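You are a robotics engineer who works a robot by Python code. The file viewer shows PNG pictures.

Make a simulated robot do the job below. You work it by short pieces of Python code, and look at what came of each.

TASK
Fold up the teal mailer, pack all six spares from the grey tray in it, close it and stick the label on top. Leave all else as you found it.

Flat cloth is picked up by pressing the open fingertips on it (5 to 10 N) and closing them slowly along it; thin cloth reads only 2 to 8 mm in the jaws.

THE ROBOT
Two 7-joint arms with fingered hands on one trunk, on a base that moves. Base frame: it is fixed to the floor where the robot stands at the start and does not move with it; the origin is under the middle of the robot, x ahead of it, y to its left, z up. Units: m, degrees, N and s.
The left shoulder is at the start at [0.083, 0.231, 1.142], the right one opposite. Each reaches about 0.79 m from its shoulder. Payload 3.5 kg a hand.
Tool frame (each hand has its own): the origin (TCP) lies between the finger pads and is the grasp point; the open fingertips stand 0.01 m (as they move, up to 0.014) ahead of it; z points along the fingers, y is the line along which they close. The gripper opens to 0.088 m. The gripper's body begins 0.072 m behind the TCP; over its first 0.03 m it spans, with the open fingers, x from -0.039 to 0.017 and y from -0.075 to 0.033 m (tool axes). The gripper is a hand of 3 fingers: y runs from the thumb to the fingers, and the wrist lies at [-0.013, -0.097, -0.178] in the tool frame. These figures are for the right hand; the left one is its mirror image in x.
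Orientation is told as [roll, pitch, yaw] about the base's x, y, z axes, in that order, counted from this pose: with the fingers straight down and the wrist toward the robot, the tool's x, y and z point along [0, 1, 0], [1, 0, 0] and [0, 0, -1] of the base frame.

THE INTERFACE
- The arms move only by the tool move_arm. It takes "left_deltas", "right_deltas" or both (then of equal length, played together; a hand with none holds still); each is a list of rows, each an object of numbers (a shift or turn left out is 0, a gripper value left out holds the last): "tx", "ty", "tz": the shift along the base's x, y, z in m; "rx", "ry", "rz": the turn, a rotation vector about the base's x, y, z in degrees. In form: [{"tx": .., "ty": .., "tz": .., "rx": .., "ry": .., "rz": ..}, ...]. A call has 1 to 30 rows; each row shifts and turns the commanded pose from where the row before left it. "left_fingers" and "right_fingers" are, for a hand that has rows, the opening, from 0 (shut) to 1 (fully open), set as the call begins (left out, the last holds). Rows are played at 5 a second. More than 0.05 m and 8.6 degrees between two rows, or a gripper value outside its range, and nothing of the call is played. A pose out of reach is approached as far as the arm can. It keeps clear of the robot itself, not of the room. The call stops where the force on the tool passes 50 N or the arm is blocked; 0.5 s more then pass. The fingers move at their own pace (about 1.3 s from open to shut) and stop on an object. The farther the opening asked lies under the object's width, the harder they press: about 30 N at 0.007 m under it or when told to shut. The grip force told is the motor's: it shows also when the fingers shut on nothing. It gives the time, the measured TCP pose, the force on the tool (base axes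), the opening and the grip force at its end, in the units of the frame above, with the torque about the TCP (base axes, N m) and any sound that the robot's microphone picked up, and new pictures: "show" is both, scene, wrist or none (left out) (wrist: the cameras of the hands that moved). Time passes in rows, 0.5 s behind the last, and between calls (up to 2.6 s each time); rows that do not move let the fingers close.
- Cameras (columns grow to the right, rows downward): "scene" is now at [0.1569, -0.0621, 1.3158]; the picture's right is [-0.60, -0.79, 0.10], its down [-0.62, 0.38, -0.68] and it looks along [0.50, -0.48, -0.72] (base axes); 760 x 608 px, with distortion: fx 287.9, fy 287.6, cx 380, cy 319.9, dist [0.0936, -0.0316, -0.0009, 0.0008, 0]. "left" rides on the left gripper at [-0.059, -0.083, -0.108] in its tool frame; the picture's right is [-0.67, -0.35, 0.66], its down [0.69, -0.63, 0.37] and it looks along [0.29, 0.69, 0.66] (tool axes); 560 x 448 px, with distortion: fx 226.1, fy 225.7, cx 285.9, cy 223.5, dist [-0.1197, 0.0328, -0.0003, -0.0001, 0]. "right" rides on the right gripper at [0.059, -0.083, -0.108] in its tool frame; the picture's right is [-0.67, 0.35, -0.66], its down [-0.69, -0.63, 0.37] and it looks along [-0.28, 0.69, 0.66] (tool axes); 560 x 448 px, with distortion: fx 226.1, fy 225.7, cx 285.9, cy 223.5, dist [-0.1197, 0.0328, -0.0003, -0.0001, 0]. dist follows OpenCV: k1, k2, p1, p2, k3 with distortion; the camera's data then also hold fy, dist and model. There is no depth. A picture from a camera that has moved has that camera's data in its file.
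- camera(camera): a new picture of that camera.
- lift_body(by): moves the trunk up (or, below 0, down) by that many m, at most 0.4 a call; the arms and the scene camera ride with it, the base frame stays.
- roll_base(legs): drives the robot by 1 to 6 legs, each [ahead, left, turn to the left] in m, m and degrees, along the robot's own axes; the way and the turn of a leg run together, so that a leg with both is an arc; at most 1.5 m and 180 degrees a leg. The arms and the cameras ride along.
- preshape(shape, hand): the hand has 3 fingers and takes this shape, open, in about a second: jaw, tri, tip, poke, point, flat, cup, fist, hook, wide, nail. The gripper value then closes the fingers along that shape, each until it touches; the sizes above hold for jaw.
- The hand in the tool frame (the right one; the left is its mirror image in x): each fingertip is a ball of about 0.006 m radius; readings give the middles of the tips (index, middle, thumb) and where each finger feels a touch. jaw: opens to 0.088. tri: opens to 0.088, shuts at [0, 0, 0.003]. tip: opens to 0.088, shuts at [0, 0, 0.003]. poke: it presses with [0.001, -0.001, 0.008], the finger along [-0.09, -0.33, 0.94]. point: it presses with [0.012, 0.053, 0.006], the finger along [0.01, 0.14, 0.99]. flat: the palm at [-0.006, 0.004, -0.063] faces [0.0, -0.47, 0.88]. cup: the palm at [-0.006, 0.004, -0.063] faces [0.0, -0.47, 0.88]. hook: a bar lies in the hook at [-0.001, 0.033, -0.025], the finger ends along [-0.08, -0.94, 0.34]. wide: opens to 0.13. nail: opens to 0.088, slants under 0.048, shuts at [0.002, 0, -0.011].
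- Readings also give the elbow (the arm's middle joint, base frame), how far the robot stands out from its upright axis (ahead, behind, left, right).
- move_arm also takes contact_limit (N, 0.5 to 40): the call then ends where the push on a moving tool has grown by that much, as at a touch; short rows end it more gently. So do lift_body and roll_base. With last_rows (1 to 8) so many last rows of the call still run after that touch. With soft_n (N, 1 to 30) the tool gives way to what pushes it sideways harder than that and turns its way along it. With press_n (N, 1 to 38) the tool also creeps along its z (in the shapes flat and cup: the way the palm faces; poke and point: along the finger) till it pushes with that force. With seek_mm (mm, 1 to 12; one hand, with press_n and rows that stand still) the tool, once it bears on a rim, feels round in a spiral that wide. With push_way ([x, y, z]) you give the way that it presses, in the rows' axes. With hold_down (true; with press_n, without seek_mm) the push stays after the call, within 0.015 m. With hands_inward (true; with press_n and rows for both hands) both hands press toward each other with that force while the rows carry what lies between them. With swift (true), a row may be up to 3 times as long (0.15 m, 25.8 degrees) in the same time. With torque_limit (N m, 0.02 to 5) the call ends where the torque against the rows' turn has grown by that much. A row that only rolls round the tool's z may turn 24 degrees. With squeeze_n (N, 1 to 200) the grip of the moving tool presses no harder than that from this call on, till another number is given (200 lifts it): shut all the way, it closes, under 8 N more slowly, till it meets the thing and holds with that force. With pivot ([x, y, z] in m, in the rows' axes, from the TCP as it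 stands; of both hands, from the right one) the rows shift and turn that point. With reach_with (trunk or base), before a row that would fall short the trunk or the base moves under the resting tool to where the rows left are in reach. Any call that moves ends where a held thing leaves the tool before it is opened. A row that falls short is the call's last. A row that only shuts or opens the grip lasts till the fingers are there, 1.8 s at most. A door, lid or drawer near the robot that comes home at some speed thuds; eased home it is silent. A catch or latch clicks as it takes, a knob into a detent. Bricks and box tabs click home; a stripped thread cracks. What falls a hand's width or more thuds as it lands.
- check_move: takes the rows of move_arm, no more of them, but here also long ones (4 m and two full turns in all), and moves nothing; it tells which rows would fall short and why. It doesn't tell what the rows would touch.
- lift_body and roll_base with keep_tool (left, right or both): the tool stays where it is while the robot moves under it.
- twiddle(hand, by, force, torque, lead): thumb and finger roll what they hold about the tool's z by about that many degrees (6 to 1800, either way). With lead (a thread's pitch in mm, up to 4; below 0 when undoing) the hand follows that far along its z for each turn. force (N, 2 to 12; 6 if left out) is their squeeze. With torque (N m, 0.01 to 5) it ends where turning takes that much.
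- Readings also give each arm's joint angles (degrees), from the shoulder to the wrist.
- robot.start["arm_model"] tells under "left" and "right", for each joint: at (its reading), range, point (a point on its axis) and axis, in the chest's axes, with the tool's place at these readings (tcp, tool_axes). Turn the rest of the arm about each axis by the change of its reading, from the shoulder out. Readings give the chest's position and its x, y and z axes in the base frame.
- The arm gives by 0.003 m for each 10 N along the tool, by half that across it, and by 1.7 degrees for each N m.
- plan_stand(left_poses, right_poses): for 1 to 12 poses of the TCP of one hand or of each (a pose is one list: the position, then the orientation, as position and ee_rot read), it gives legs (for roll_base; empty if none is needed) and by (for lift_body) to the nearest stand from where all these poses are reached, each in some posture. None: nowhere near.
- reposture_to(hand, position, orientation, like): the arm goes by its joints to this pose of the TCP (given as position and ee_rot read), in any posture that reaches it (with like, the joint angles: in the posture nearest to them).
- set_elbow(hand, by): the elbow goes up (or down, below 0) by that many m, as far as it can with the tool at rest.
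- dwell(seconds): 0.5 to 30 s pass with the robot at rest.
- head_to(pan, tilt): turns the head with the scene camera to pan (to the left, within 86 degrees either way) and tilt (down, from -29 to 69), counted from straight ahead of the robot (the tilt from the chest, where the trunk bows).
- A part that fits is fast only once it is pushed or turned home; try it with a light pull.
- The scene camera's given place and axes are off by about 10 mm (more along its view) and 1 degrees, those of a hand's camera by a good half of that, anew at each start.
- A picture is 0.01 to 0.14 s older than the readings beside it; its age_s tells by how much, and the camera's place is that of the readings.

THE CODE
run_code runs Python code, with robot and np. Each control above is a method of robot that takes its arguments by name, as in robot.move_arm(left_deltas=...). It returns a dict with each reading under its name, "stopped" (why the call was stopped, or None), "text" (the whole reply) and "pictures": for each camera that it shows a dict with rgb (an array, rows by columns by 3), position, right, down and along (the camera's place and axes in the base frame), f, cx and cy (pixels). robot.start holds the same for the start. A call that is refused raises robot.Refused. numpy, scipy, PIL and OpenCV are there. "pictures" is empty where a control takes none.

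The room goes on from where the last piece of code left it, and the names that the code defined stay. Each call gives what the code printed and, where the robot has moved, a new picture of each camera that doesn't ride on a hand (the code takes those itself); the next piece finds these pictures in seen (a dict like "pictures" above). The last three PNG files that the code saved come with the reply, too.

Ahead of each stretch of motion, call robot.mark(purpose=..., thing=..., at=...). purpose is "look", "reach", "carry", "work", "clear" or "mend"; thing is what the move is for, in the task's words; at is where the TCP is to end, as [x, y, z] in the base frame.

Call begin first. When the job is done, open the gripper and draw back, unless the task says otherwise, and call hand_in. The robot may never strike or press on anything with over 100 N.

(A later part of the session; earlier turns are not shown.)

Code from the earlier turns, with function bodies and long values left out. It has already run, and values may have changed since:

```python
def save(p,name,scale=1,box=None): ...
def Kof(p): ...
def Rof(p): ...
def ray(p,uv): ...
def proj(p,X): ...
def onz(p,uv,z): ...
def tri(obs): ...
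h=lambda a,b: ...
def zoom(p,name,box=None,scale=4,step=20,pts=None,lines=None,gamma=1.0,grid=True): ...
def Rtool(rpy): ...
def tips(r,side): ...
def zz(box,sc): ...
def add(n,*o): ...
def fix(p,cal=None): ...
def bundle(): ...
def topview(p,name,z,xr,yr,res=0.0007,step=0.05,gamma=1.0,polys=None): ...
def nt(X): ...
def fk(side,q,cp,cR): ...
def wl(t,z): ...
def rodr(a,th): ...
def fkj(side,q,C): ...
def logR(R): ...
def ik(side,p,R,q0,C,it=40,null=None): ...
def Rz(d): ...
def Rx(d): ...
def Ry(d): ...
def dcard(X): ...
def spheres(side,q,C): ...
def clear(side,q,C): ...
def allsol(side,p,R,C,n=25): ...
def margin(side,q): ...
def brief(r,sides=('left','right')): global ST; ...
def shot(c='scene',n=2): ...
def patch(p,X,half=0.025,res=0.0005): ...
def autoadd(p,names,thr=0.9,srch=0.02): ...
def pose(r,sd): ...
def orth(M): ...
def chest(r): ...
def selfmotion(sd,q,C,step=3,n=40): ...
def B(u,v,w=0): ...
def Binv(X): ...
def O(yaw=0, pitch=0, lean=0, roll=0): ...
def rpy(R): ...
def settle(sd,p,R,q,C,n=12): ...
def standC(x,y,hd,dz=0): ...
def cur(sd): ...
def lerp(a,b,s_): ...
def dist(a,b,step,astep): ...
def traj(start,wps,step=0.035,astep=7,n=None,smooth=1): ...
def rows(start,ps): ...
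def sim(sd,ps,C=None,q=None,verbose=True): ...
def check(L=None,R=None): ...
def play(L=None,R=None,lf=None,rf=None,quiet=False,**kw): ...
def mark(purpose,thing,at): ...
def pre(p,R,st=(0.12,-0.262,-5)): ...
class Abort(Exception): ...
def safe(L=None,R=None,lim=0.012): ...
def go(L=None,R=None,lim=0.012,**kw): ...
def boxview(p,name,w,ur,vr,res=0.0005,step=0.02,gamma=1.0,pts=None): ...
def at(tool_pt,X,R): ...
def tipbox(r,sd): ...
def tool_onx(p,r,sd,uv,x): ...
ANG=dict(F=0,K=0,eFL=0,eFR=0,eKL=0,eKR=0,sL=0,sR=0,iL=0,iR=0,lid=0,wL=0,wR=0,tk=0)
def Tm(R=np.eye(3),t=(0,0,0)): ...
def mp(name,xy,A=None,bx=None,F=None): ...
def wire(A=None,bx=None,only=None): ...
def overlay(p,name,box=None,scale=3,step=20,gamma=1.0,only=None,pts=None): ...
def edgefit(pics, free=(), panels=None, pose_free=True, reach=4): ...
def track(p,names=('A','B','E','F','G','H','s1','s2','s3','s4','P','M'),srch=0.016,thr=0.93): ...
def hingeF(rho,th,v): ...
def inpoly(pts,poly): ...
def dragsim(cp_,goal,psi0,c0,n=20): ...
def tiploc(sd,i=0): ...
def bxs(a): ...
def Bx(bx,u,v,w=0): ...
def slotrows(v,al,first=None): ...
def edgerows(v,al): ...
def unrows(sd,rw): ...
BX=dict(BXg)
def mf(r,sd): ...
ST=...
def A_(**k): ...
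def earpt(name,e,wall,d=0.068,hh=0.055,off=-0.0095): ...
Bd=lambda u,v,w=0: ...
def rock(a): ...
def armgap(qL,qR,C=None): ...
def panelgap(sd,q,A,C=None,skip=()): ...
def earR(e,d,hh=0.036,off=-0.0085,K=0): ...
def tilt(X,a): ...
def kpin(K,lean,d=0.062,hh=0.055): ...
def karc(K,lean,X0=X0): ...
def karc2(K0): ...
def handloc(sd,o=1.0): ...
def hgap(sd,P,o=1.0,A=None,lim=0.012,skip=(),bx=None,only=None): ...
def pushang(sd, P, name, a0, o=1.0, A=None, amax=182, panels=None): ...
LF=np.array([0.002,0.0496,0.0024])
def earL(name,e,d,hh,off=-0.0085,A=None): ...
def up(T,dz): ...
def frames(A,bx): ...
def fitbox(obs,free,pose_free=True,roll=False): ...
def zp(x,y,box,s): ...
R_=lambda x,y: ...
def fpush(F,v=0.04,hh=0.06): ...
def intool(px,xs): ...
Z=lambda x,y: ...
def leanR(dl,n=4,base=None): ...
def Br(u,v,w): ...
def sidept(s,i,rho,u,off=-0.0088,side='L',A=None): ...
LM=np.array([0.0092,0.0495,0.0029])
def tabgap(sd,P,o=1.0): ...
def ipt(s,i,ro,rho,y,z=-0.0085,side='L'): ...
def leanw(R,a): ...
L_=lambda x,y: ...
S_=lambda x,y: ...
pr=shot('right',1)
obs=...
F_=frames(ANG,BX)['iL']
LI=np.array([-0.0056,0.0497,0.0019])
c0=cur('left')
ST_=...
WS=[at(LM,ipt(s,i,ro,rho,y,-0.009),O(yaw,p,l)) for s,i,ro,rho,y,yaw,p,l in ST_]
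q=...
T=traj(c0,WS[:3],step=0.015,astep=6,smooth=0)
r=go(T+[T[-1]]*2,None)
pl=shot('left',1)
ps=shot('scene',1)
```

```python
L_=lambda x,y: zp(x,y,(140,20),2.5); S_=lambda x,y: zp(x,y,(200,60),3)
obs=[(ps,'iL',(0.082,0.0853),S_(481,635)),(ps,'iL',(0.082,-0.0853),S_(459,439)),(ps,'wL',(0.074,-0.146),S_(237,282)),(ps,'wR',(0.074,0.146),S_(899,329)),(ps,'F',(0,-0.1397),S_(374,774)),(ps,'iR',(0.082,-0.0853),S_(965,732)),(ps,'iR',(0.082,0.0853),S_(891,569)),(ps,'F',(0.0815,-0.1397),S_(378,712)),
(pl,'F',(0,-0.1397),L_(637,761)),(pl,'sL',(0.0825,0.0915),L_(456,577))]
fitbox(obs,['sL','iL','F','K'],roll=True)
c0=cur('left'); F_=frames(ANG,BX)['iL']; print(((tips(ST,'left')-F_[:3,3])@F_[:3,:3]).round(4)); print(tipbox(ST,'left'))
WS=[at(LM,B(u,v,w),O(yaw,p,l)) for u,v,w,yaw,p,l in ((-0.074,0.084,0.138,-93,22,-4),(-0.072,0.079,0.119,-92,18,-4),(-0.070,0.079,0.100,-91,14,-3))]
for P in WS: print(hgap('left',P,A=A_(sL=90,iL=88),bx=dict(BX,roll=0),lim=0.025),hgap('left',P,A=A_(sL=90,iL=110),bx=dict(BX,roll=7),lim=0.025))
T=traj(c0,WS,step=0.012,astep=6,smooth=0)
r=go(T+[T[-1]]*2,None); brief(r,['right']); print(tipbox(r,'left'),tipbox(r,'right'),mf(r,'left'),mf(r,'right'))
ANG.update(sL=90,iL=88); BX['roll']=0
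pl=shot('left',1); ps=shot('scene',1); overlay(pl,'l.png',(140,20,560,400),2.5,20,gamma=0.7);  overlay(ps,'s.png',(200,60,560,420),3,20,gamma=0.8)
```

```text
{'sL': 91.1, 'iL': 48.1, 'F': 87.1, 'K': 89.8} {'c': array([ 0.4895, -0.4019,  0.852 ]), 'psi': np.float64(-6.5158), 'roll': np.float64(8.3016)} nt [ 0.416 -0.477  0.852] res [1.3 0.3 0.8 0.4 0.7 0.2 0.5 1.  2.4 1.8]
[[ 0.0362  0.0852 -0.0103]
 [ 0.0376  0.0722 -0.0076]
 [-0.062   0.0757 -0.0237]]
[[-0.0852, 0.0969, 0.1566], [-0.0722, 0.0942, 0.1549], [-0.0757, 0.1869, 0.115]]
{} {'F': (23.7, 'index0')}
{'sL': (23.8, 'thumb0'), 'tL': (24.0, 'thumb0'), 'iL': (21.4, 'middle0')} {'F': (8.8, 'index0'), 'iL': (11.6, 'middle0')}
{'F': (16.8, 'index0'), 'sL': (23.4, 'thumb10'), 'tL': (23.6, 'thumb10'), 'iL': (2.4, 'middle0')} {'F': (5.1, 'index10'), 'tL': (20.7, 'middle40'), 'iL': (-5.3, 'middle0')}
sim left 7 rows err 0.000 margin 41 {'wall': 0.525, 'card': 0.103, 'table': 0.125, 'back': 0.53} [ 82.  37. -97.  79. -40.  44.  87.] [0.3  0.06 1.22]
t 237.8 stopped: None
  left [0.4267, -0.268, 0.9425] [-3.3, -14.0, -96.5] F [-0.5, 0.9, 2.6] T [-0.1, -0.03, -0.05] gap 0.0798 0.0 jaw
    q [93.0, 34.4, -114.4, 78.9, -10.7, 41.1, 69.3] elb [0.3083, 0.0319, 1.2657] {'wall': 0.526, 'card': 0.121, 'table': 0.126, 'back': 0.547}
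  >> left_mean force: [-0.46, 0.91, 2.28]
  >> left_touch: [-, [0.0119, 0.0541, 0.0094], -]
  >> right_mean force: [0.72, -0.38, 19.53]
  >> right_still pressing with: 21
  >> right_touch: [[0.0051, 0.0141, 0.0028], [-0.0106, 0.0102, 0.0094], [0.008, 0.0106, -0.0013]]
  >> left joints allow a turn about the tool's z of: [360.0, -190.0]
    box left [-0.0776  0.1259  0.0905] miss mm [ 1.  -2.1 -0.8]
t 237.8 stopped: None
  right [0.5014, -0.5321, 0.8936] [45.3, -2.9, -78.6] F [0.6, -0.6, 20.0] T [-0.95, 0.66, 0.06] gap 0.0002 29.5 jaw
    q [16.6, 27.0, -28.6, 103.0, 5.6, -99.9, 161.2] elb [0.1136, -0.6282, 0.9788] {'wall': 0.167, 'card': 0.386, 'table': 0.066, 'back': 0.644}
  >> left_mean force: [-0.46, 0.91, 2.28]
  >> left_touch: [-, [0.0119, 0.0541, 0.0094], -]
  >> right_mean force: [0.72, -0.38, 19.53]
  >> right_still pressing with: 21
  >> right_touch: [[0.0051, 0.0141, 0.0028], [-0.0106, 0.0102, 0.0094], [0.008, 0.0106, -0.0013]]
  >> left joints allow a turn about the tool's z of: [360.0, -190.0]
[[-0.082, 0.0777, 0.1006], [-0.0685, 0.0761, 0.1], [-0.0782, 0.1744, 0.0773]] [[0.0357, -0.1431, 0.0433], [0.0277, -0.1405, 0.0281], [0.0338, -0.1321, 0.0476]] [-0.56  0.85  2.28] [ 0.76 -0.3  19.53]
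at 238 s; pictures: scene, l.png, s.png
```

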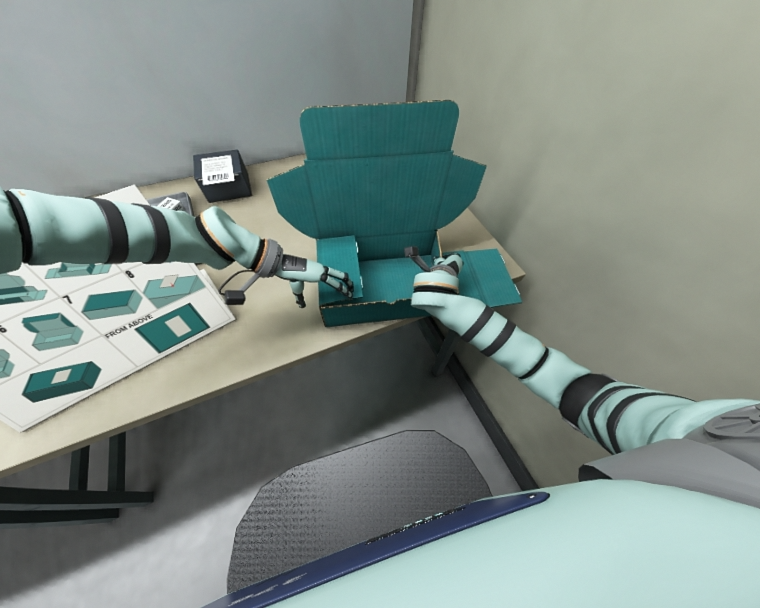

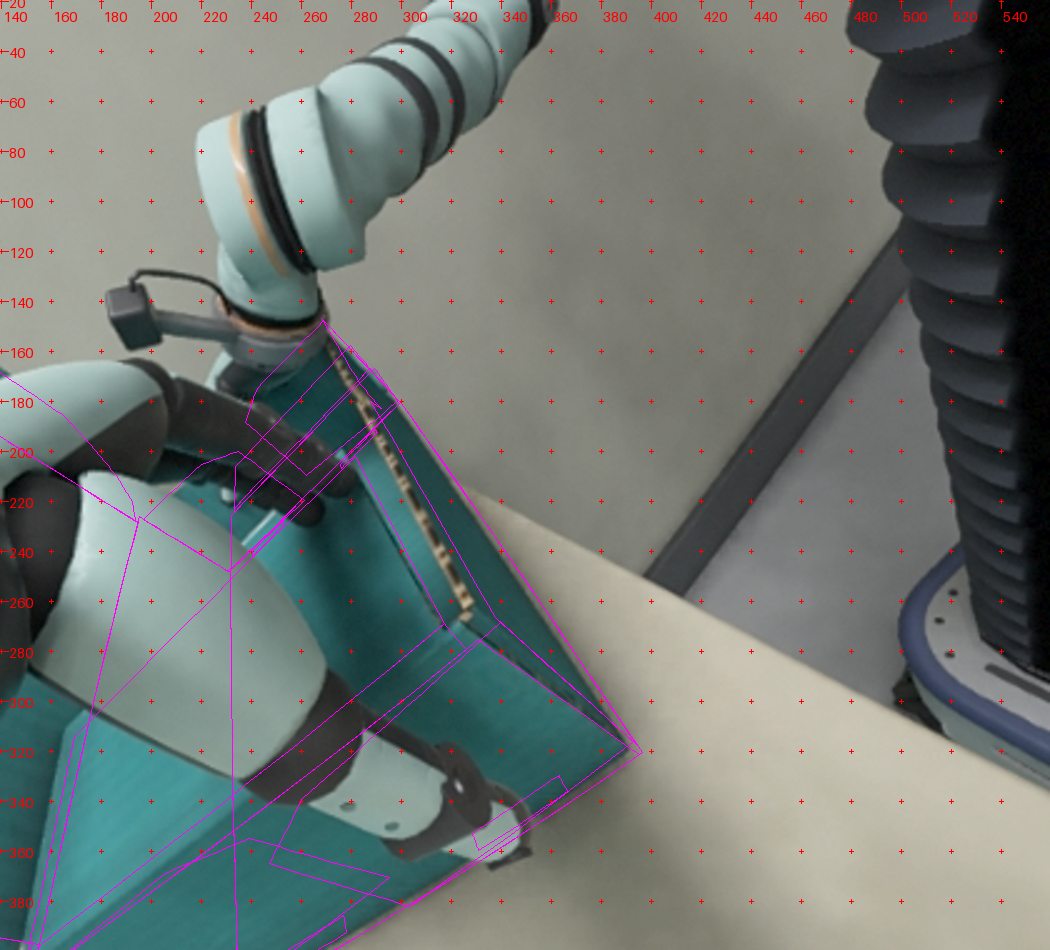

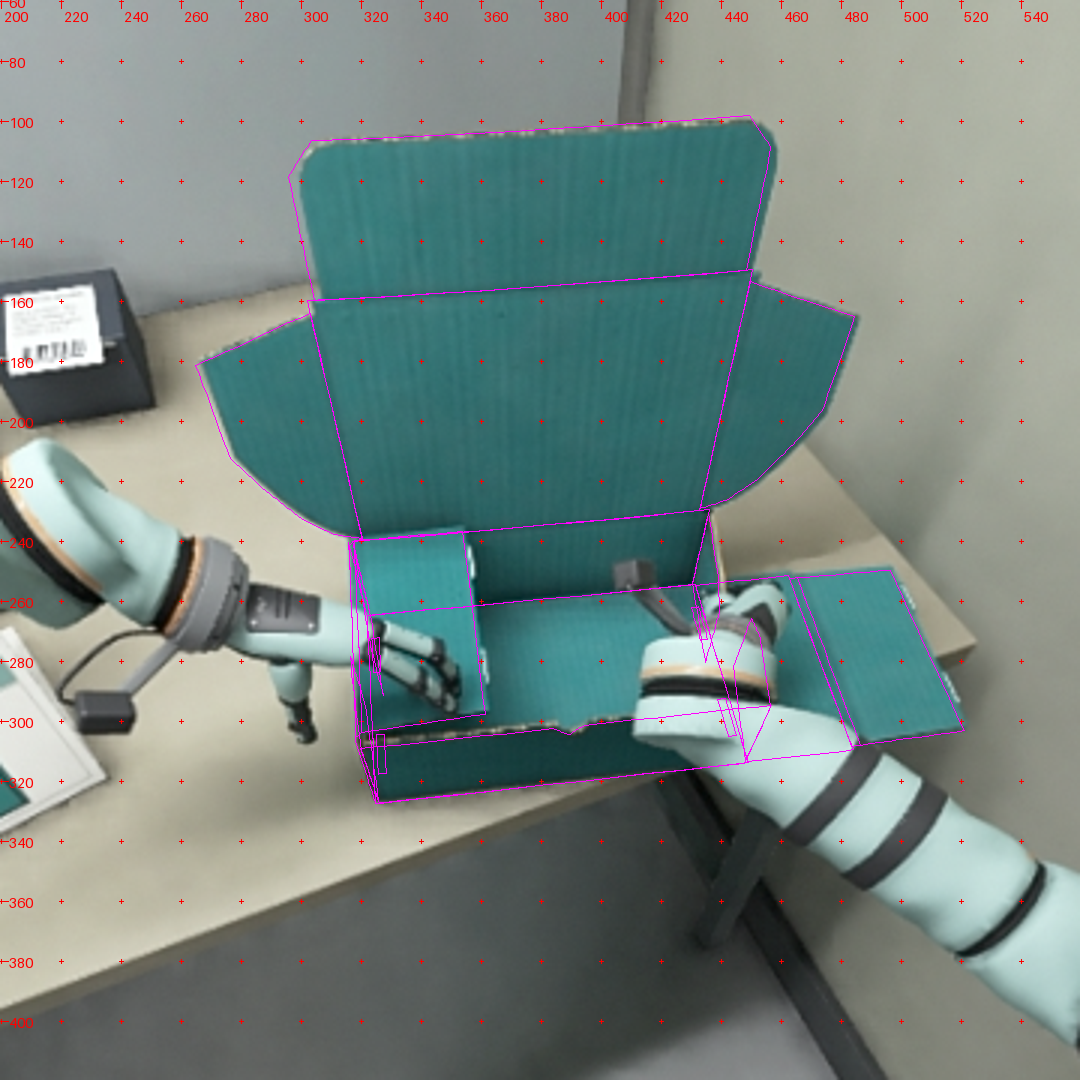

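```python
L_=lambda x,y: zp(x,y,(140,20),2.5); S_=lambda x,y: zp(x,y,(200,60),3)
obs=[(ps,'iL',(0.082,0.0853),S_(486,713)),(ps,'iL',(0.082,-0.0853),S_(464,528)),(ps,'wL',(0.074,-0.146),S_(202,361)),(ps,'wR',(0.074,0.146),S_(859,317)),(ps,'F',(0,-0.1397),S_(378,801)),(ps,'iR',(0.082,-0.0853),S_(964,731)),(ps,'iR',(0.082,0.0853),S_(891,568)),(ps,'F',(0.0815,-0.1397),S_(363,745)),
(pl,'F',(0,-0.1397),L_(633,742)),(pl,'sL',(0.0825,0.0915),L_(460,624)),(pl,'F',(0.0815,-0.1397),L_(469,619)),(pl,'iL',(0.082,0.0853),L_(342,449))]
fitbox(obs,['sL','iL','F','K'],roll=True)
c0=cur('left'); F_=frames(ANG,BX)['iL']; print(((tips(ST,'left')-F_[:3,3])@F_[:3,:3]).round(4)); print(tipbox(ST,'left'))
WS=[at(LF,B(-0.045,0.078,0.098),O(-90,14,2)),at(LF,B(-0.008,0.079,0.094),O(-90,14,6))]
T=traj(c0,WS,step=0.018,astep=6,smooth=0)
q=sim('left',T); print(armgap(q,ST['right_joint angles']),hgap('left',T[-1],A=A_(iL=94),lim=0.03))
r=go(T+[T[-1]]*2,None); brief(r,['right']); print(tipbox(r,'left'),tipbox(r,'right'),mf(r,'left'),mf(r,'right'))
ANG.update(iL=94)
pl=shot('left',1); ps=shot('scene',1); overlay(pl,'l.png',(140,20,560,400),2.5,20,gamma=0.7);  overlay(ps,'s.png',(200,60,560,420),3,20,gamma=0.8)
```

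```text
{'sL': 91.2, 'iL': 85.9, 'F': 89.4, 'K': 90.2} {'c': array([ 0.4903, -0.402 ,  0.852 ]), 'psi': np.float64(-6.4579), 'roll': np.float64(0.7138)} nt [ 0.417 -0.477  0.852] res [1.6 0.7 1.3 0.5 0.4 0.5 0.5 1.6 1.3 0.8 0.2 1.2]
[[ 0.0573  0.0827 -0.0075]
 [ 0.0589  0.0693 -0.0068]
 [-0.0403  0.0788  0.0121]]
[[-0.0827, 0.0778, 0.1006], [-0.0693, 0.0762, 0.1], [-0.0788, 0.1745, 0.0773]]
sim left 4 rows, err 0.000 margin 36 {'wall': 0.509, 'card': 0.098, 'table': 0.118, 'back': 0.503} [  84.   29. -100.   61.  -31.   47.   72.] [0.31 0.02 1.21]
(0.143, (np.int64(13), np.int64(12))) {'eFL': (21.5, 'thumb5'), 'sL': (23.9, 'thumb20'), 'tL': (24.1, 'thumb20'), 'iL': (-0.1, 'index0')}
sim left 6 rows err 0.000 margin 36 {'wall': 0.509, 'card': 0.098, 'table': 0.118, 'back': 0.503} [ 81.  30. -94.  61. -40.  48.  76.] [0.3  0.03 1.2 ]
t 241.7 stopped: None
  left [0.4943, -0.2746, 0.9365] [6.1, -14.2, -98.2] F [-1.0, 1.2, 2.3] T [-0.14, -0.01, -0.08] gap 0.08 0.1 jaw
    q [89.4, 28.7, -111.0, 62.8, -13.3, 45.2, 62.4] elb [0.3128, 0.0087, 1.2377] {'wall': 0.512, 'card': 0.097, 'table': 0.12, 'back': 0.505}
  >> left_mean force: [-0.64, 0.48, 2.39]
  >> left_touch: [-, [0.006, 0.0533, 0.0102], -]
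  >> right_mean force: [0.63, -0.21, 20.05]
  >> right_still pressing with: 21
  >> right_touch: [[0.0049, 0.0141, 0.0033], [-0.0108, 0.0104, 0.0093], [0.0076, 0.0096, -0.0011]]
  >> left joints allow a turn about the tool's z of: [40.0, -190.0]
    box left [-0.0104  0.127   0.0845] miss mm [-1.5 -0.5  0.3]
t 241.7 stopped: None
  right [0.5014, -0.5321, 0.8935] [45.3, -2.9, -78.6] F [0.5, -0.5, 20.3] T [-0.95, 0.74, 0.04] gap 0.0002 29.6 jaw
    q [16.6, 26.9, -28.6, 103.0, 5.6, -99.9, 161.2] elb [0.1136, -0.6282, 0.9788] {'wall': 0.167, 'card': 0.385, 'table': 0.065, 'back': 0.644}
  >> left_mean force: [-0.64, 0.48, 2.39]
  >> left_touch: [-, [0.006, 0.0533, 0.0102], -]
  >> right_mean force: [0.63, -0.21, 20.05]
  >> right_still pressing with: 21
  >> right_touch: [[0.0049, 0.0141, 0.0033], [-0.0108, 0.0104, 0.0093], [0.0076, 0.0096, -0.0011]]
  >> left joints allow a turn about the tool's z of: [40.0, -190.0]
[[-0.0159, 0.0788, 0.0941], [-0.0024, 0.0774, 0.0941], [-0.0093, 0.1755, 0.071]] [[0.0347, -0.1431, 0.0432], [0.0267, -0.1405, 0.028], [0.0329, -0.1321, 0.0475]] [-0.69  0.4   2.39] [ 0.65 -0.14 20.05]
at 242 s; pictures: scene, l.png, s.png
```

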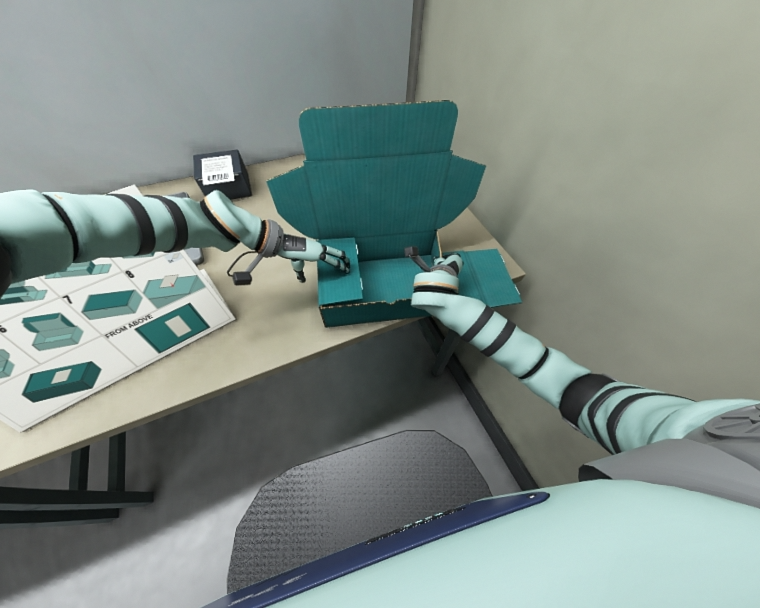

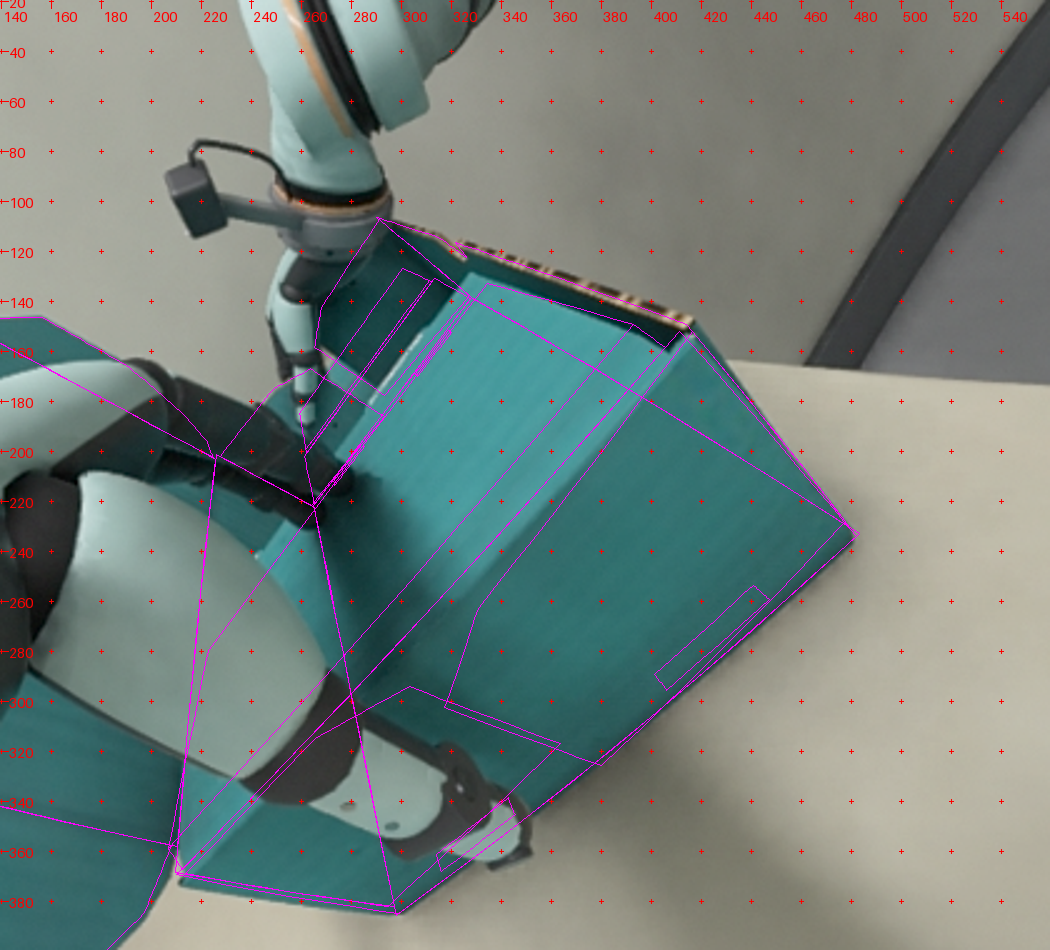

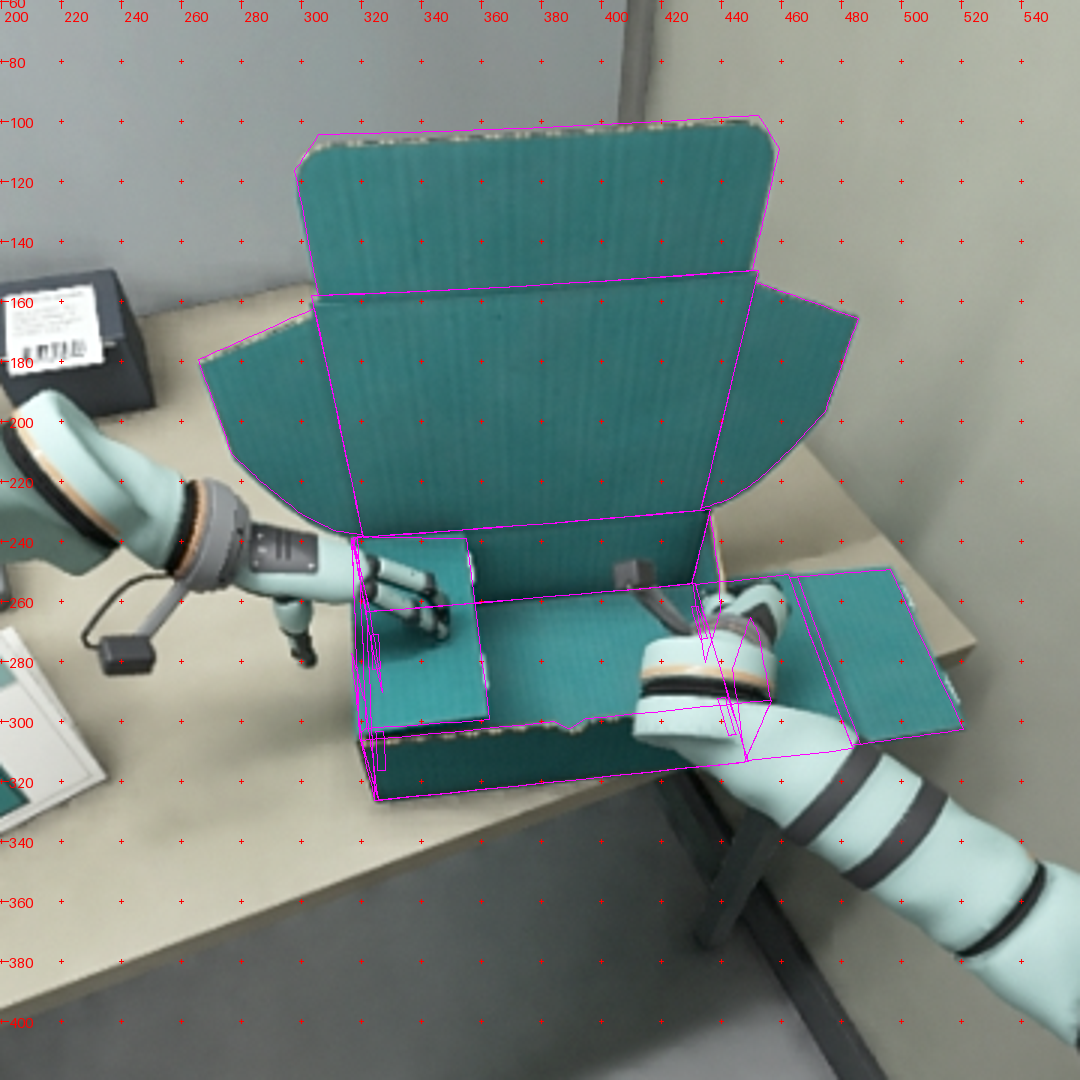

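```python
BX['roll']=0.3; ANG['sL']=90.5
def stage(o,w,p,gap=2.0,u=-0.008,l=6):
    Rn=O(-90,p,l)
    for v in np.arange(0.10,0.16,0.0005):
        P=(B(u,v,w),Rn); S,N=handloc('left',o); X=Binv(P[0]+S[:,:3]@Rn.T); th=X[26:39]; rad=S[26:39,3]
        d=np.hypot(np.maximum(th[:,1]-0.1437,0),np.maximum(th[:,2]-0.084,0))-rad
        if d.min()*1000>=gap: break
    i=pushang('left',P,'iL',85,o); Fi=frames(A_(iL=i or 180),BX)['iL']; f=P[0]+Rn@np.array([0.002,0.006+0.0437*o,0.0025])
    print('o',o,'tcp',round(v,4),w,'iL',i,'finger',Binv(f).round(3),'rho',((f-Fi[:3,3])@Fi[:3,:3]).round(3),'thumb',X[26].round(3),hgap('left',P,o,A_(iL=i or 180),lim=0.006))
    return P
SG=[(0.74,stage(0.74,0.066,11)),(0.56,stage(0.56,0.050,8)),(0.38,stage(0.38,0.040,5)),(0.2,stage(0.2,0.036,2))]
```

```text
o 0.74 tcp 0.116 0.066 iL 115.0 finger [-0.007  0.078  0.071] rho [ 0.059  0.007 -0.01 ] thumb [-0.007  0.153  0.057] {'eFL': (-1.0, 'thumb0'), 'sL': (2.4, 'thumb25'), 'tL': (2.9, 'thumb25'), 'iL': (1.0, 'index0')}
o 0.56 tcp 0.122 0.05 iL 137.0 finger [-0.006  0.091  0.052] rho [ 0.055  0.006 -0.009] thumb [-0.007  0.152  0.044] {'eFL': (-2.4, 'thumb0'), 'sL': (1.6, 'thumb0'), 'tL': (2.8, 'thumb40'), 'iL': (0.0, 'index0')}
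o 0.38 tcp 0.1295 0.04 iL 158.0 finger [-0.006  0.107  0.04 ] rho [ 0.052  0.006 -0.009] thumb [-0.008  0.152  0.036] {'eFL': (-2.5, 'thumb0'), 'sL': (1.4, 'thumb0'), 'tL': (5.3, 'thumb50'), 'iL': (0.7, 'index0')}
o 0.2 tcp 0.1375 0.036 iL 176.0 finger [-0.006  0.123  0.034] rho [ 0.05   0.006 -0.009] thumb [-0.008  0.152  0.034] {'eFL': (-2.2, 'thumb0'), 'eKL': (3.8, 'middle0'), 'sL': (1.7, 'thumb0'), 'iL': (0.4, 'index0')}
at 242 s; pictures: none, as the robot has not moved
```

```python
ANG['eFL']=91
mark('work','left inner wall of the mailer (roll it down)',SG[-1][1][0])
for o,P in SG[:2]:
    T=traj(cur('left'),[P],n=3)
    r=go(T,None,lf=o,squeeze_n=12); print(tipbox(r,'left'),r['left_fingertips'])
    if r['stopped'] or np.linalg.norm(r['left_force'])>9: break
brief(r,['right']); ANG.update(iL=137)
pl=shot('left',1); ps=shot('scene',1); pr=shot('right',1); overlay(pl,'l.png',(140,20,560,400),2.5,20,gamma=0.7);  overlay(ps,'s.png',(270,200,450,350),6,20,gamma=0.8)
```

```text
sim left 3 rows err 0.000 margin 38 {'wall': 0.493, 'card': 0.101, 'table': 0.102, 'back': 0.505} [  85.   25. -105.   59.  -27.   44.   72.] [0.31 0.   1.21]
t 243.3 stopped: None
  left [0.4959, -0.2852, 0.9177] [6.1, -10.9, -97.4] F [-0.3, -0.2, 3.0] T [-0.14, 0.05, -0.02] gap 0.0635 0.0 jaw
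    q [89.6, 24.9, -113.2, 60.4, -13.7, 42.3, 65.6] elb [0.3151, -0.0092, 1.2307] {'wall': 0.496, 'card': 0.109, 'table': 0.104, 'back': 0.511}
  >> left_touch: [[-0.0044, 0.0373, 0.0071], [0.0078, 0.0399, 0.01], -]
  >> right_still pressing with: 21
  >> right_touch: [[0.0047, 0.0129, 0.0034], [-0.0106, 0.01, 0.0094], [0.0078, 0.0098, -0.0007]]
  >> left joints allow a turn about the tool's z of: [30.0, -190.0]
    box left [-0.0076  0.1167  0.0657] miss mm [ 0.5  0.6 -0.3]
[[-0.0131, 0.0776, 0.0708], [0.001, 0.0779, 0.0725], [-0.0068, 0.1542, 0.0562]] [[-0.0051, 0.0394, 0.0019], [0.0091, 0.0392, 0.0016], [-0.0001, -0.0387, 0.0022]]
sim left 3 rows err 0.000 margin 36 {'wall': 0.494, 'card': 0.108, 'table': 0.088, 'back': 0.509} [  85.   24. -107.   57.  -28.   44.   74.] [ 0.31 -0.01  1.21]
t 244.3 stopped: None
  left [0.4948, -0.2798, 0.902] [5.9, -8.0, -97.6] F [0.8, -0.4, 1.9] T [-0.04, -0.04, -0.01] gap 0.0503 4.8 jaw
    q [89.5, 23.0, -115.6, 58.5, -14.8, 42.2, 66.9] elb [0.3187, -0.018, 1.2289] {'wall': 0.496, 'card': 0.109, 'table': 0.09, 'back': 0.511}
  >> left_touch: [[-0.0046, 0.0287, 0.0063], -, [0.0001, -0.022, 0.0035]]
  >> right_still pressing with: 21
  >> right_touch: [[0.0043, 0.0127, 0.0027], [-0.0116, 0.0096, 0.0085], [0.0079, 0.0095, -0.0011]]
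  >> left joints allow a turn about the tool's z of: [30.0, -180.0]
    box left [-0.0093  0.1219  0.05  ] miss mm [-1.3  0.1  0. ]
[[-0.0146, 0.0889, 0.0514], [-0.0009, 0.0874, 0.053], [-0.0079, 0.1486, 0.044]] [[-0.0049, 0.033, 0.0027], [0.0089, 0.0344, 0.0027], [0.0006, -0.0273, 0.0023]]
t 244.3 stopped: None
  right [0.5014, -0.5325, 0.8935] [45.4, -2.9, -78.6] F [0.0, -0.7, 20.4] T [-0.95, 0.65, 0.1] gap 0.0002 30.3 jaw
    q [16.6, 26.9, -28.6, 103.1, 5.6, -99.9, 161.3] elb [0.1152, -0.6276, 0.9792] {'wall': 0.165, 'card': 0.387, 'table': 0.067, 'back': 0.643}
  >> left_touch: [[-0.0046, 0.0287, 0.0063], -, [0.0001, -0.022, 0.0035]]
  >> right_still pressing with: 21
  >> right_touch: [[0.0043, 0.0127, 0.0027], [-0.0116, 0.0096, 0.0085], [0.0079, 0.0095, -0.0011]]
  >> left joints allow a turn about the tool's z of: [30.0, -180.0]
at 245 s; pictures: scene, l.png, s.png
```

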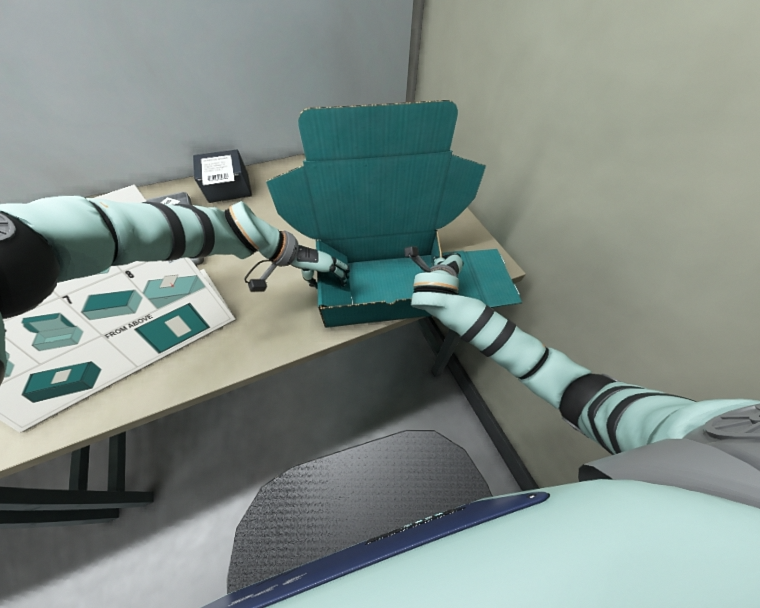

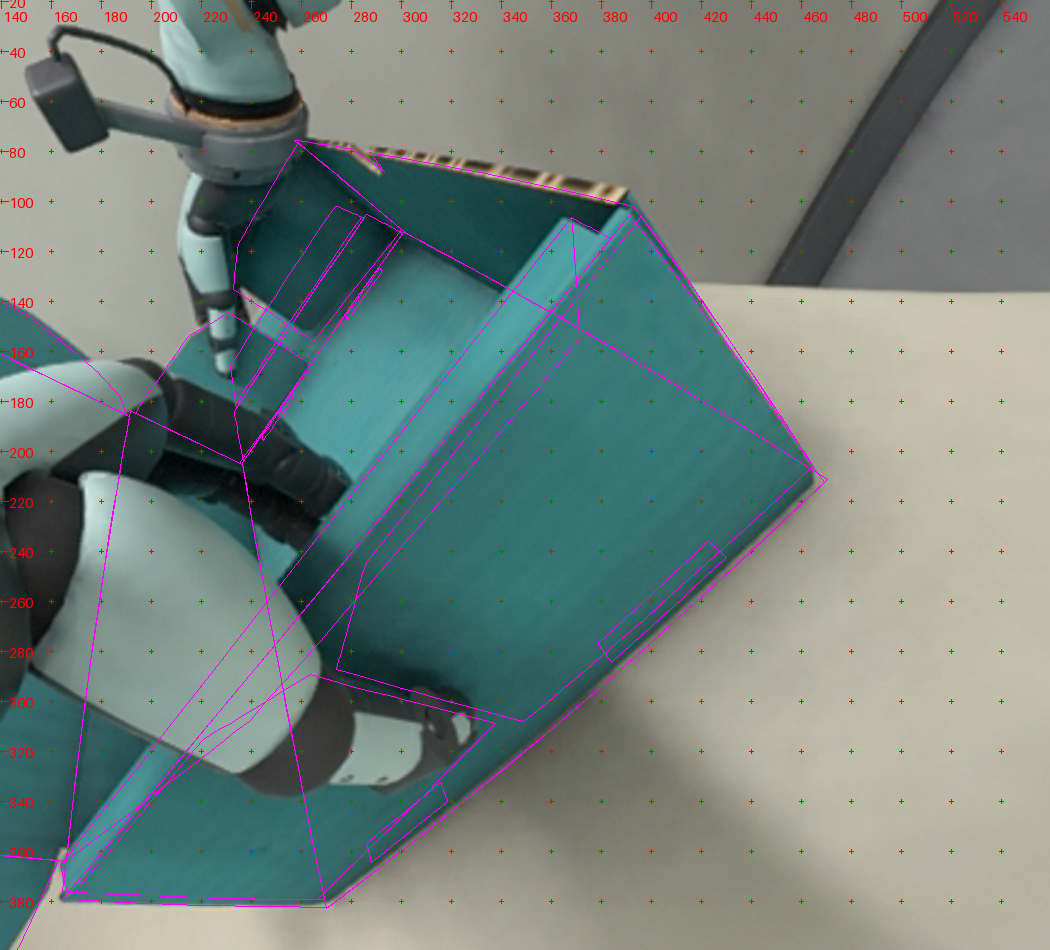

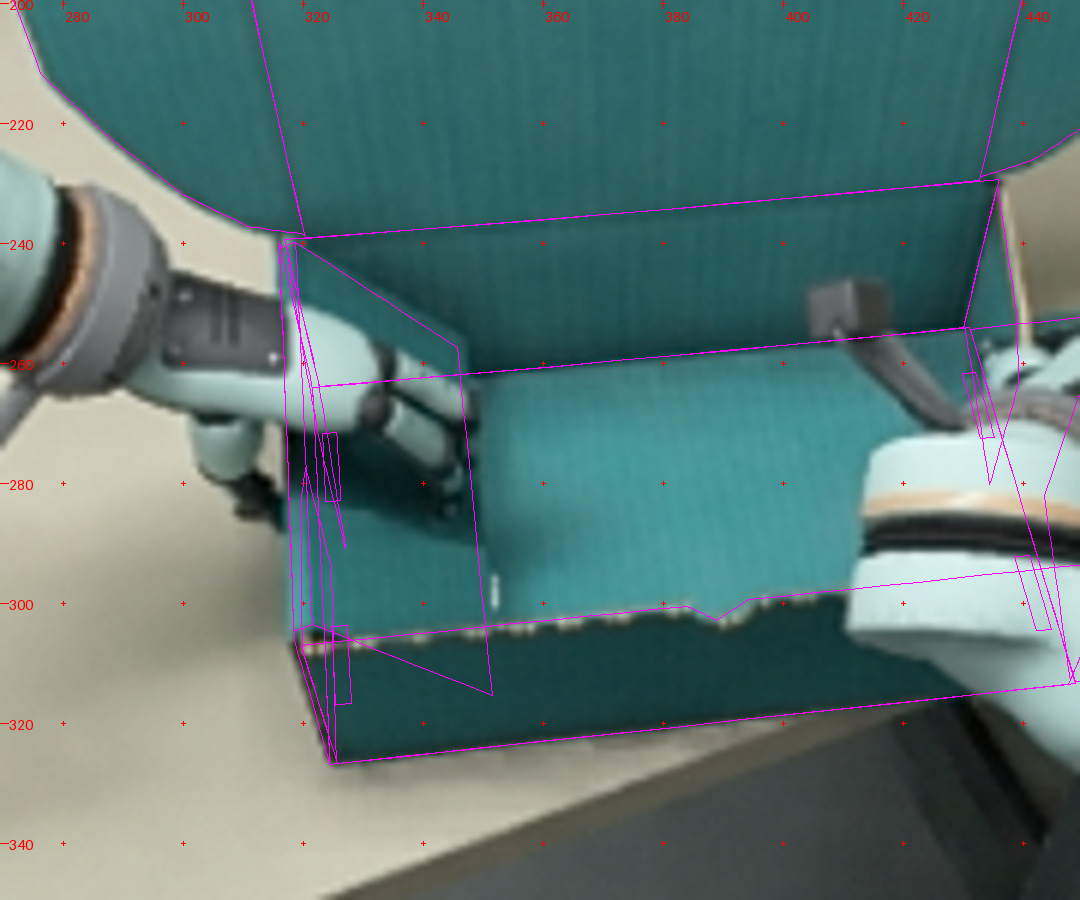

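```python
for o,P in SG[2:]:
    T=traj(cur('left'),[(P[0]+Bd(0,-0.0005,0),P[1])],n=3)
    r=go(T,None,lf=o,squeeze_n=16); print(tipbox(r,'left'),r['left_fingertips'])
    if r['stopped'] or np.linalg.norm(r['left_force'])>9: break
brief(r,['right']); ANG.update(iL=172)
pl=shot('left',1); ps=shot('scene',1); overlay(pl,'l.png',(140,20,560,400),2.5,20,gamma=0.7);  zoom(ps,'s.png',(270,200,450,350),6,20,gamma=0.7)
```

```text
sim left 3 rows err 0.000 margin 33 {'wall': 0.496, 'card': 0.108, 'table': 0.08, 'back': 0.51} [  86.   23. -110.   57.  -29.   43.   76.] [ 0.31 -0.01  1.21]
t 245.9 stopped: None
  left [0.4972, -0.2706, 0.891] [6.6, -4.5, -96.6] F [-1.7, 4.3, 3.4] T [0.05, 0.06, 0.02] gap 0.0286 4.2 jaw
    q [90.4, 22.3, -118.1, 58.8, -15.3, 39.7, 69.5] elb [0.3156, -0.0221, 1.2303] {'wall': 0.501, 'card': 0.108, 'table': 0.083, 'back': 0.513}
  >> left_touch: [[-0.0052, 0.0138, 0.0046], -, [-0.0007, -0.0119, 0.0019]]
  >> right_still pressing with: 21
  >> right_touch: [[0.0054, 0.0136, 0.0033], [-0.011, 0.0101, 0.009], [0.0079, 0.0106, -0.0012]]
  >> left joints allow a turn about the tool's z of: [30.0, -180.0]
    box left [-0.008   0.1313  0.039 ] miss mm [ 0.3  2.3 -1. ]
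[[-0.013, 0.1138, 0.0371], [0.0009, 0.1115, 0.0389], [-0.0084, 0.1477, 0.0359]] [[-0.0054, 0.0173, 0.0027], [0.0086, 0.0197, 0.0027], [-0.0007, -0.0166, 0.0017]]
sim left 3 rows err 0.000 margin 31 {'wall': 0.5, 'card': 0.108, 'table': 0.078, 'back': 0.512} [  88.   23. -112.   57.  -30.   42.   78.] [ 0.31 -0.01  1.22]
t 247.2 stopped: None
  left [0.499, -0.2644, 0.8887] [5.6, -2.0, -96.9] F [0.3, 6.2, 1.7] T [0.01, 0.03, -0.03] gap 0.0185 13.0 jaw
    q [91.4, 21.1, -120.3, 57.4, -16.3, 41.3, 70.9] elb [0.3179, -0.0297, 1.2332] {'wall': 0.503, 'card': 0.109, 'table': 0.081, 'back': 0.51}
  >> left_touch: [[-0.0051, 0.0078, 0.0018], [0.009, 0.0079, 0.0011], [0.0, -0.0054, 0.0015]]
  >> right_still pressing with: 21
  >> right_touch: [[0.0048, 0.0136, 0.0026], [-0.0114, 0.0105, 0.0092], [0.0074, 0.0101, -0.001]]
  >> left joints allow a turn about the tool's z of: [30.0, -180.0]
    box left [-0.0069  0.1377  0.0367] miss mm [1.2 0.6 0.7]
[[-0.0109, 0.1249, 0.0351], [0.0016, 0.1245, 0.0374], [-0.0071, 0.147, 0.0363]] [[-0.0041, 0.0127, 0.0017], [0.0085, 0.0131, 0.0006], [-0.0003, -0.0093, 0.0]]
t 247.2 stopped: None
  right [0.501, -0.5315, 0.8919] [45.4, -2.8, -78.7] F [2.1, -1.1, 19.9] T [-0.96, 0.76, 0.1] gap 0.0002 30.2 jaw
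    q [16.6, 26.9, -28.6, 103.0, 5.6, -99.9, 161.2] elb [0.1148, -0.6266, 0.9786] {'wall': 0.167, 'card': 0.386, 'table': 0.066, 'back': 0.643}
  >> left_touch: [[-0.0051, 0.0078, 0.0018], [0.009, 0.0079, 0.0011], [0.0, -0.0054, 0.0015]]
  >> right_still pressing with: 21
  >> right_touch: [[0.0048, 0.0136, 0.0026], [-0.0114, 0.0105, 0.0092], [0.0074, 0.0101, -0.001]]
  >> left joints allow a turn about the tool's z of: [30.0, -180.0]
at 247 s; pictures: scene, l.png, s.png
```

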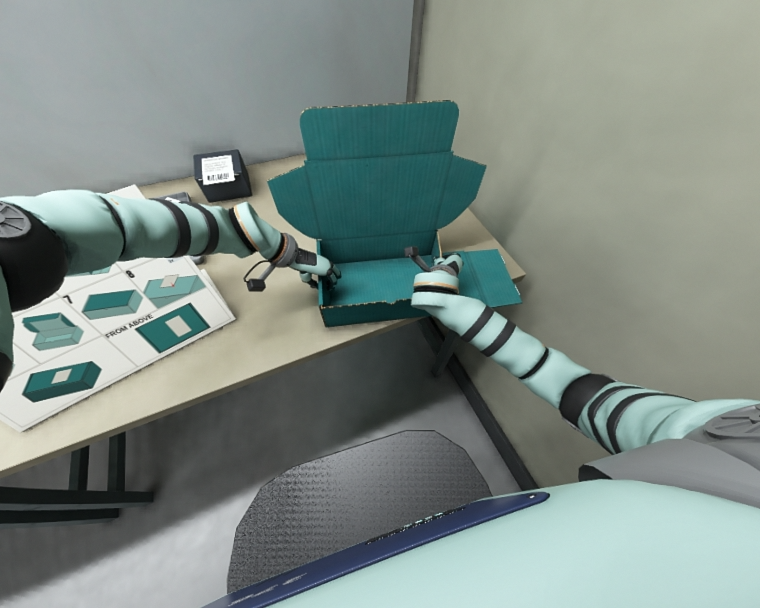

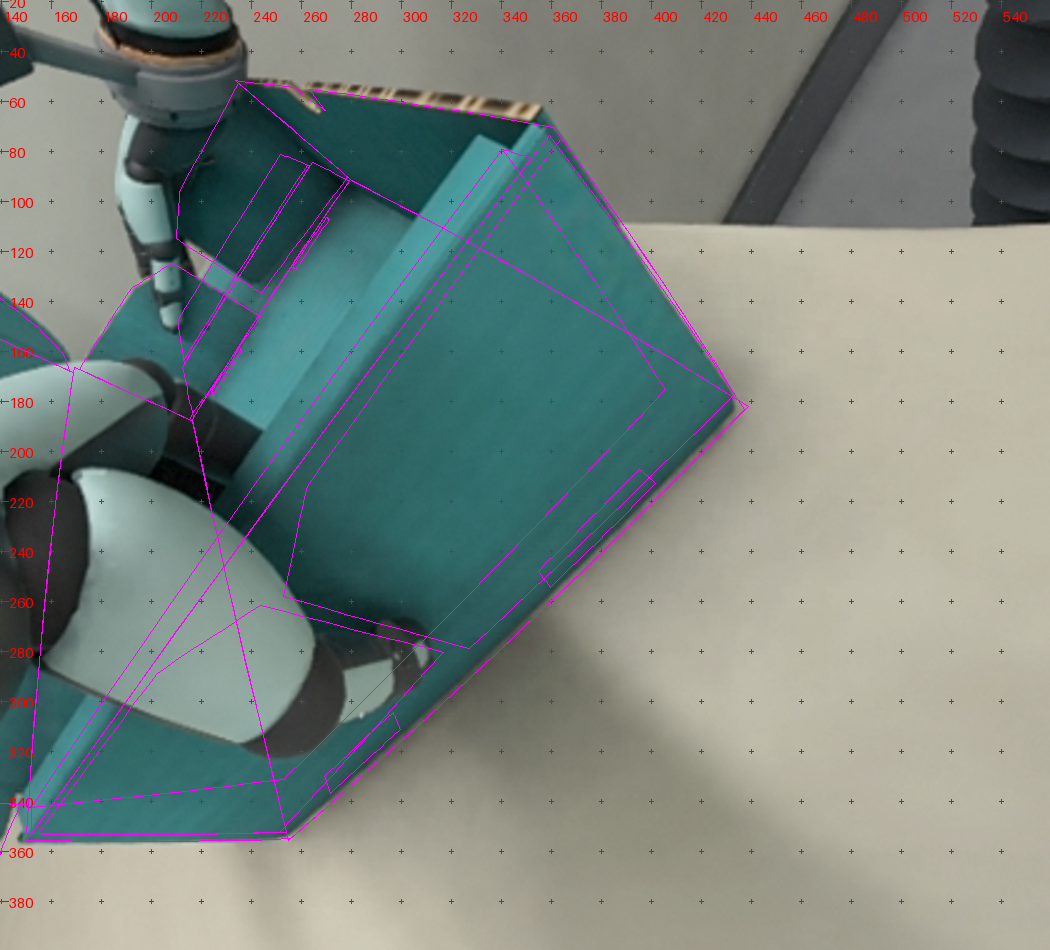

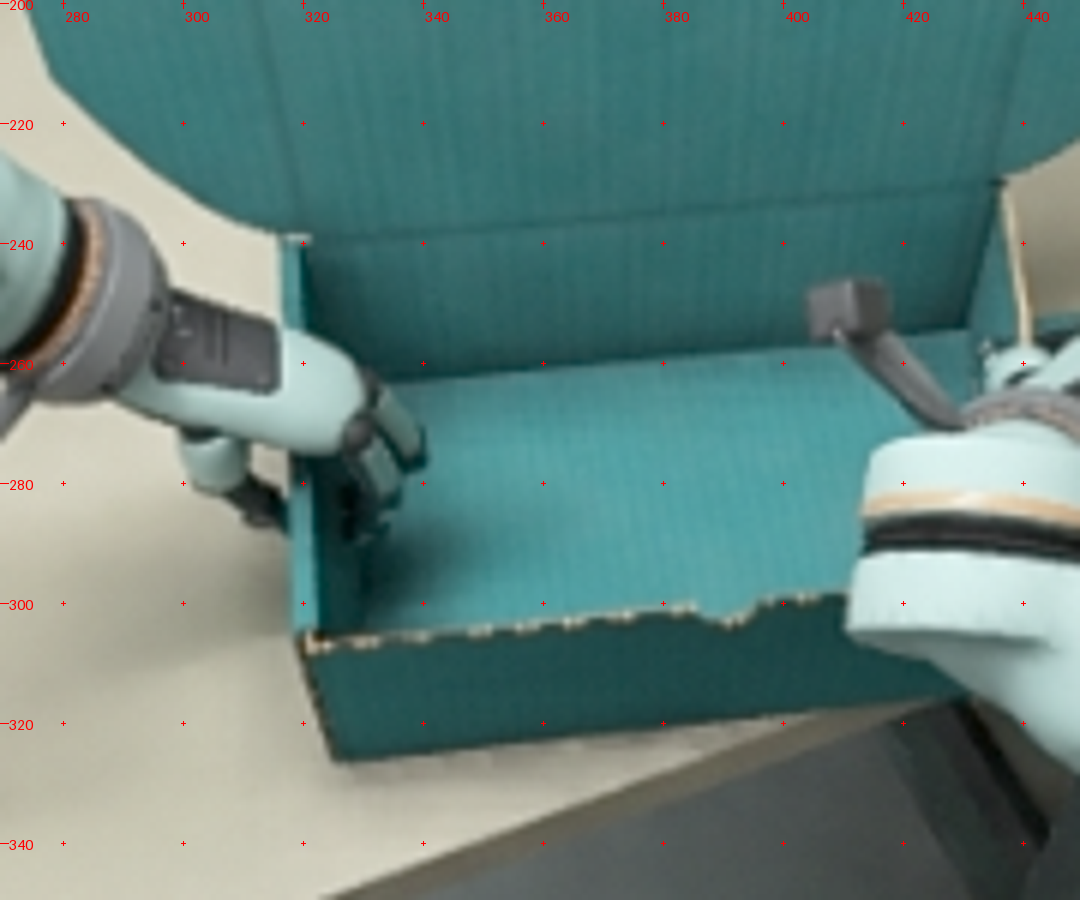

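```python
d=Bd(0,0.0018,0)
mark('work','left inner wall of the mailer (press the tabs home)',cur('left')[0]+d)
r=robot.move_arm(left_deltas=[{'tx':float(d[0]),'ty':float(d[1])},{'tx':0},{'tx':0}],left_fingers=0,squeeze_n=26); brief(r,['left']); print(tipbox(r,'left'),r['left_fingertips'],mf(r,'left'))
pr=shot('right',2); ps=shot('scene',2); pl=shot('left',1); zoom(ps,'s.png',(290,220,390,340),9,10,gamma=0.6); zoom(pl,'l.png',(140,20,560,400),2.5,20,gamma=0.7)
```

```text
t 248.4 stopped: None
  left [0.5, -0.2635, 0.8888] [5.8, -1.9, -96.6] F [-0.9, 4.8, 2.4] T [0.02, -0.05, 0.04] gap 0.0124 26.2 jaw
    q [91.5, 21.5, -120.4, 57.9, -16.2, 40.8, 71.1] elb [0.3152, -0.0264, 1.2321] {'wall': 0.505, 'card': 0.108, 'table': 0.082, 'back': 0.51}
  >> left_mean force: [1.68, 5.52, 2.09]
  >> left_touch: [[-0.0059, 0.0058, 0.0027], [0.0086, 0.0053, 0.0002], [-0.0009, -0.0036, 0.0011]]
  >> right_mean force: [0.34, -0.66, 20.4]
  >> right_still pressing with: 21
  >> right_touch: [[0.0048, 0.0141, 0.0025], [-0.0112, 0.0103, 0.0097], [0.0076, 0.0106, -0.0014]]
  >> left joints allow a turn about the tool's z of: [30.0, -180.0]
[[-0.0117, 0.1297, 0.0338], [0.0023, 0.1279, 0.0364], [-0.0067, 0.145, 0.0364]] [[-0.006, 0.0089, 0.0027], [0.0082, 0.0108, 0.0016], [-0.0008, -0.0063, 0.0001]] [1.05 5.67 2.09]
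at 248 s; pictures: scene, s.png, l.png
```

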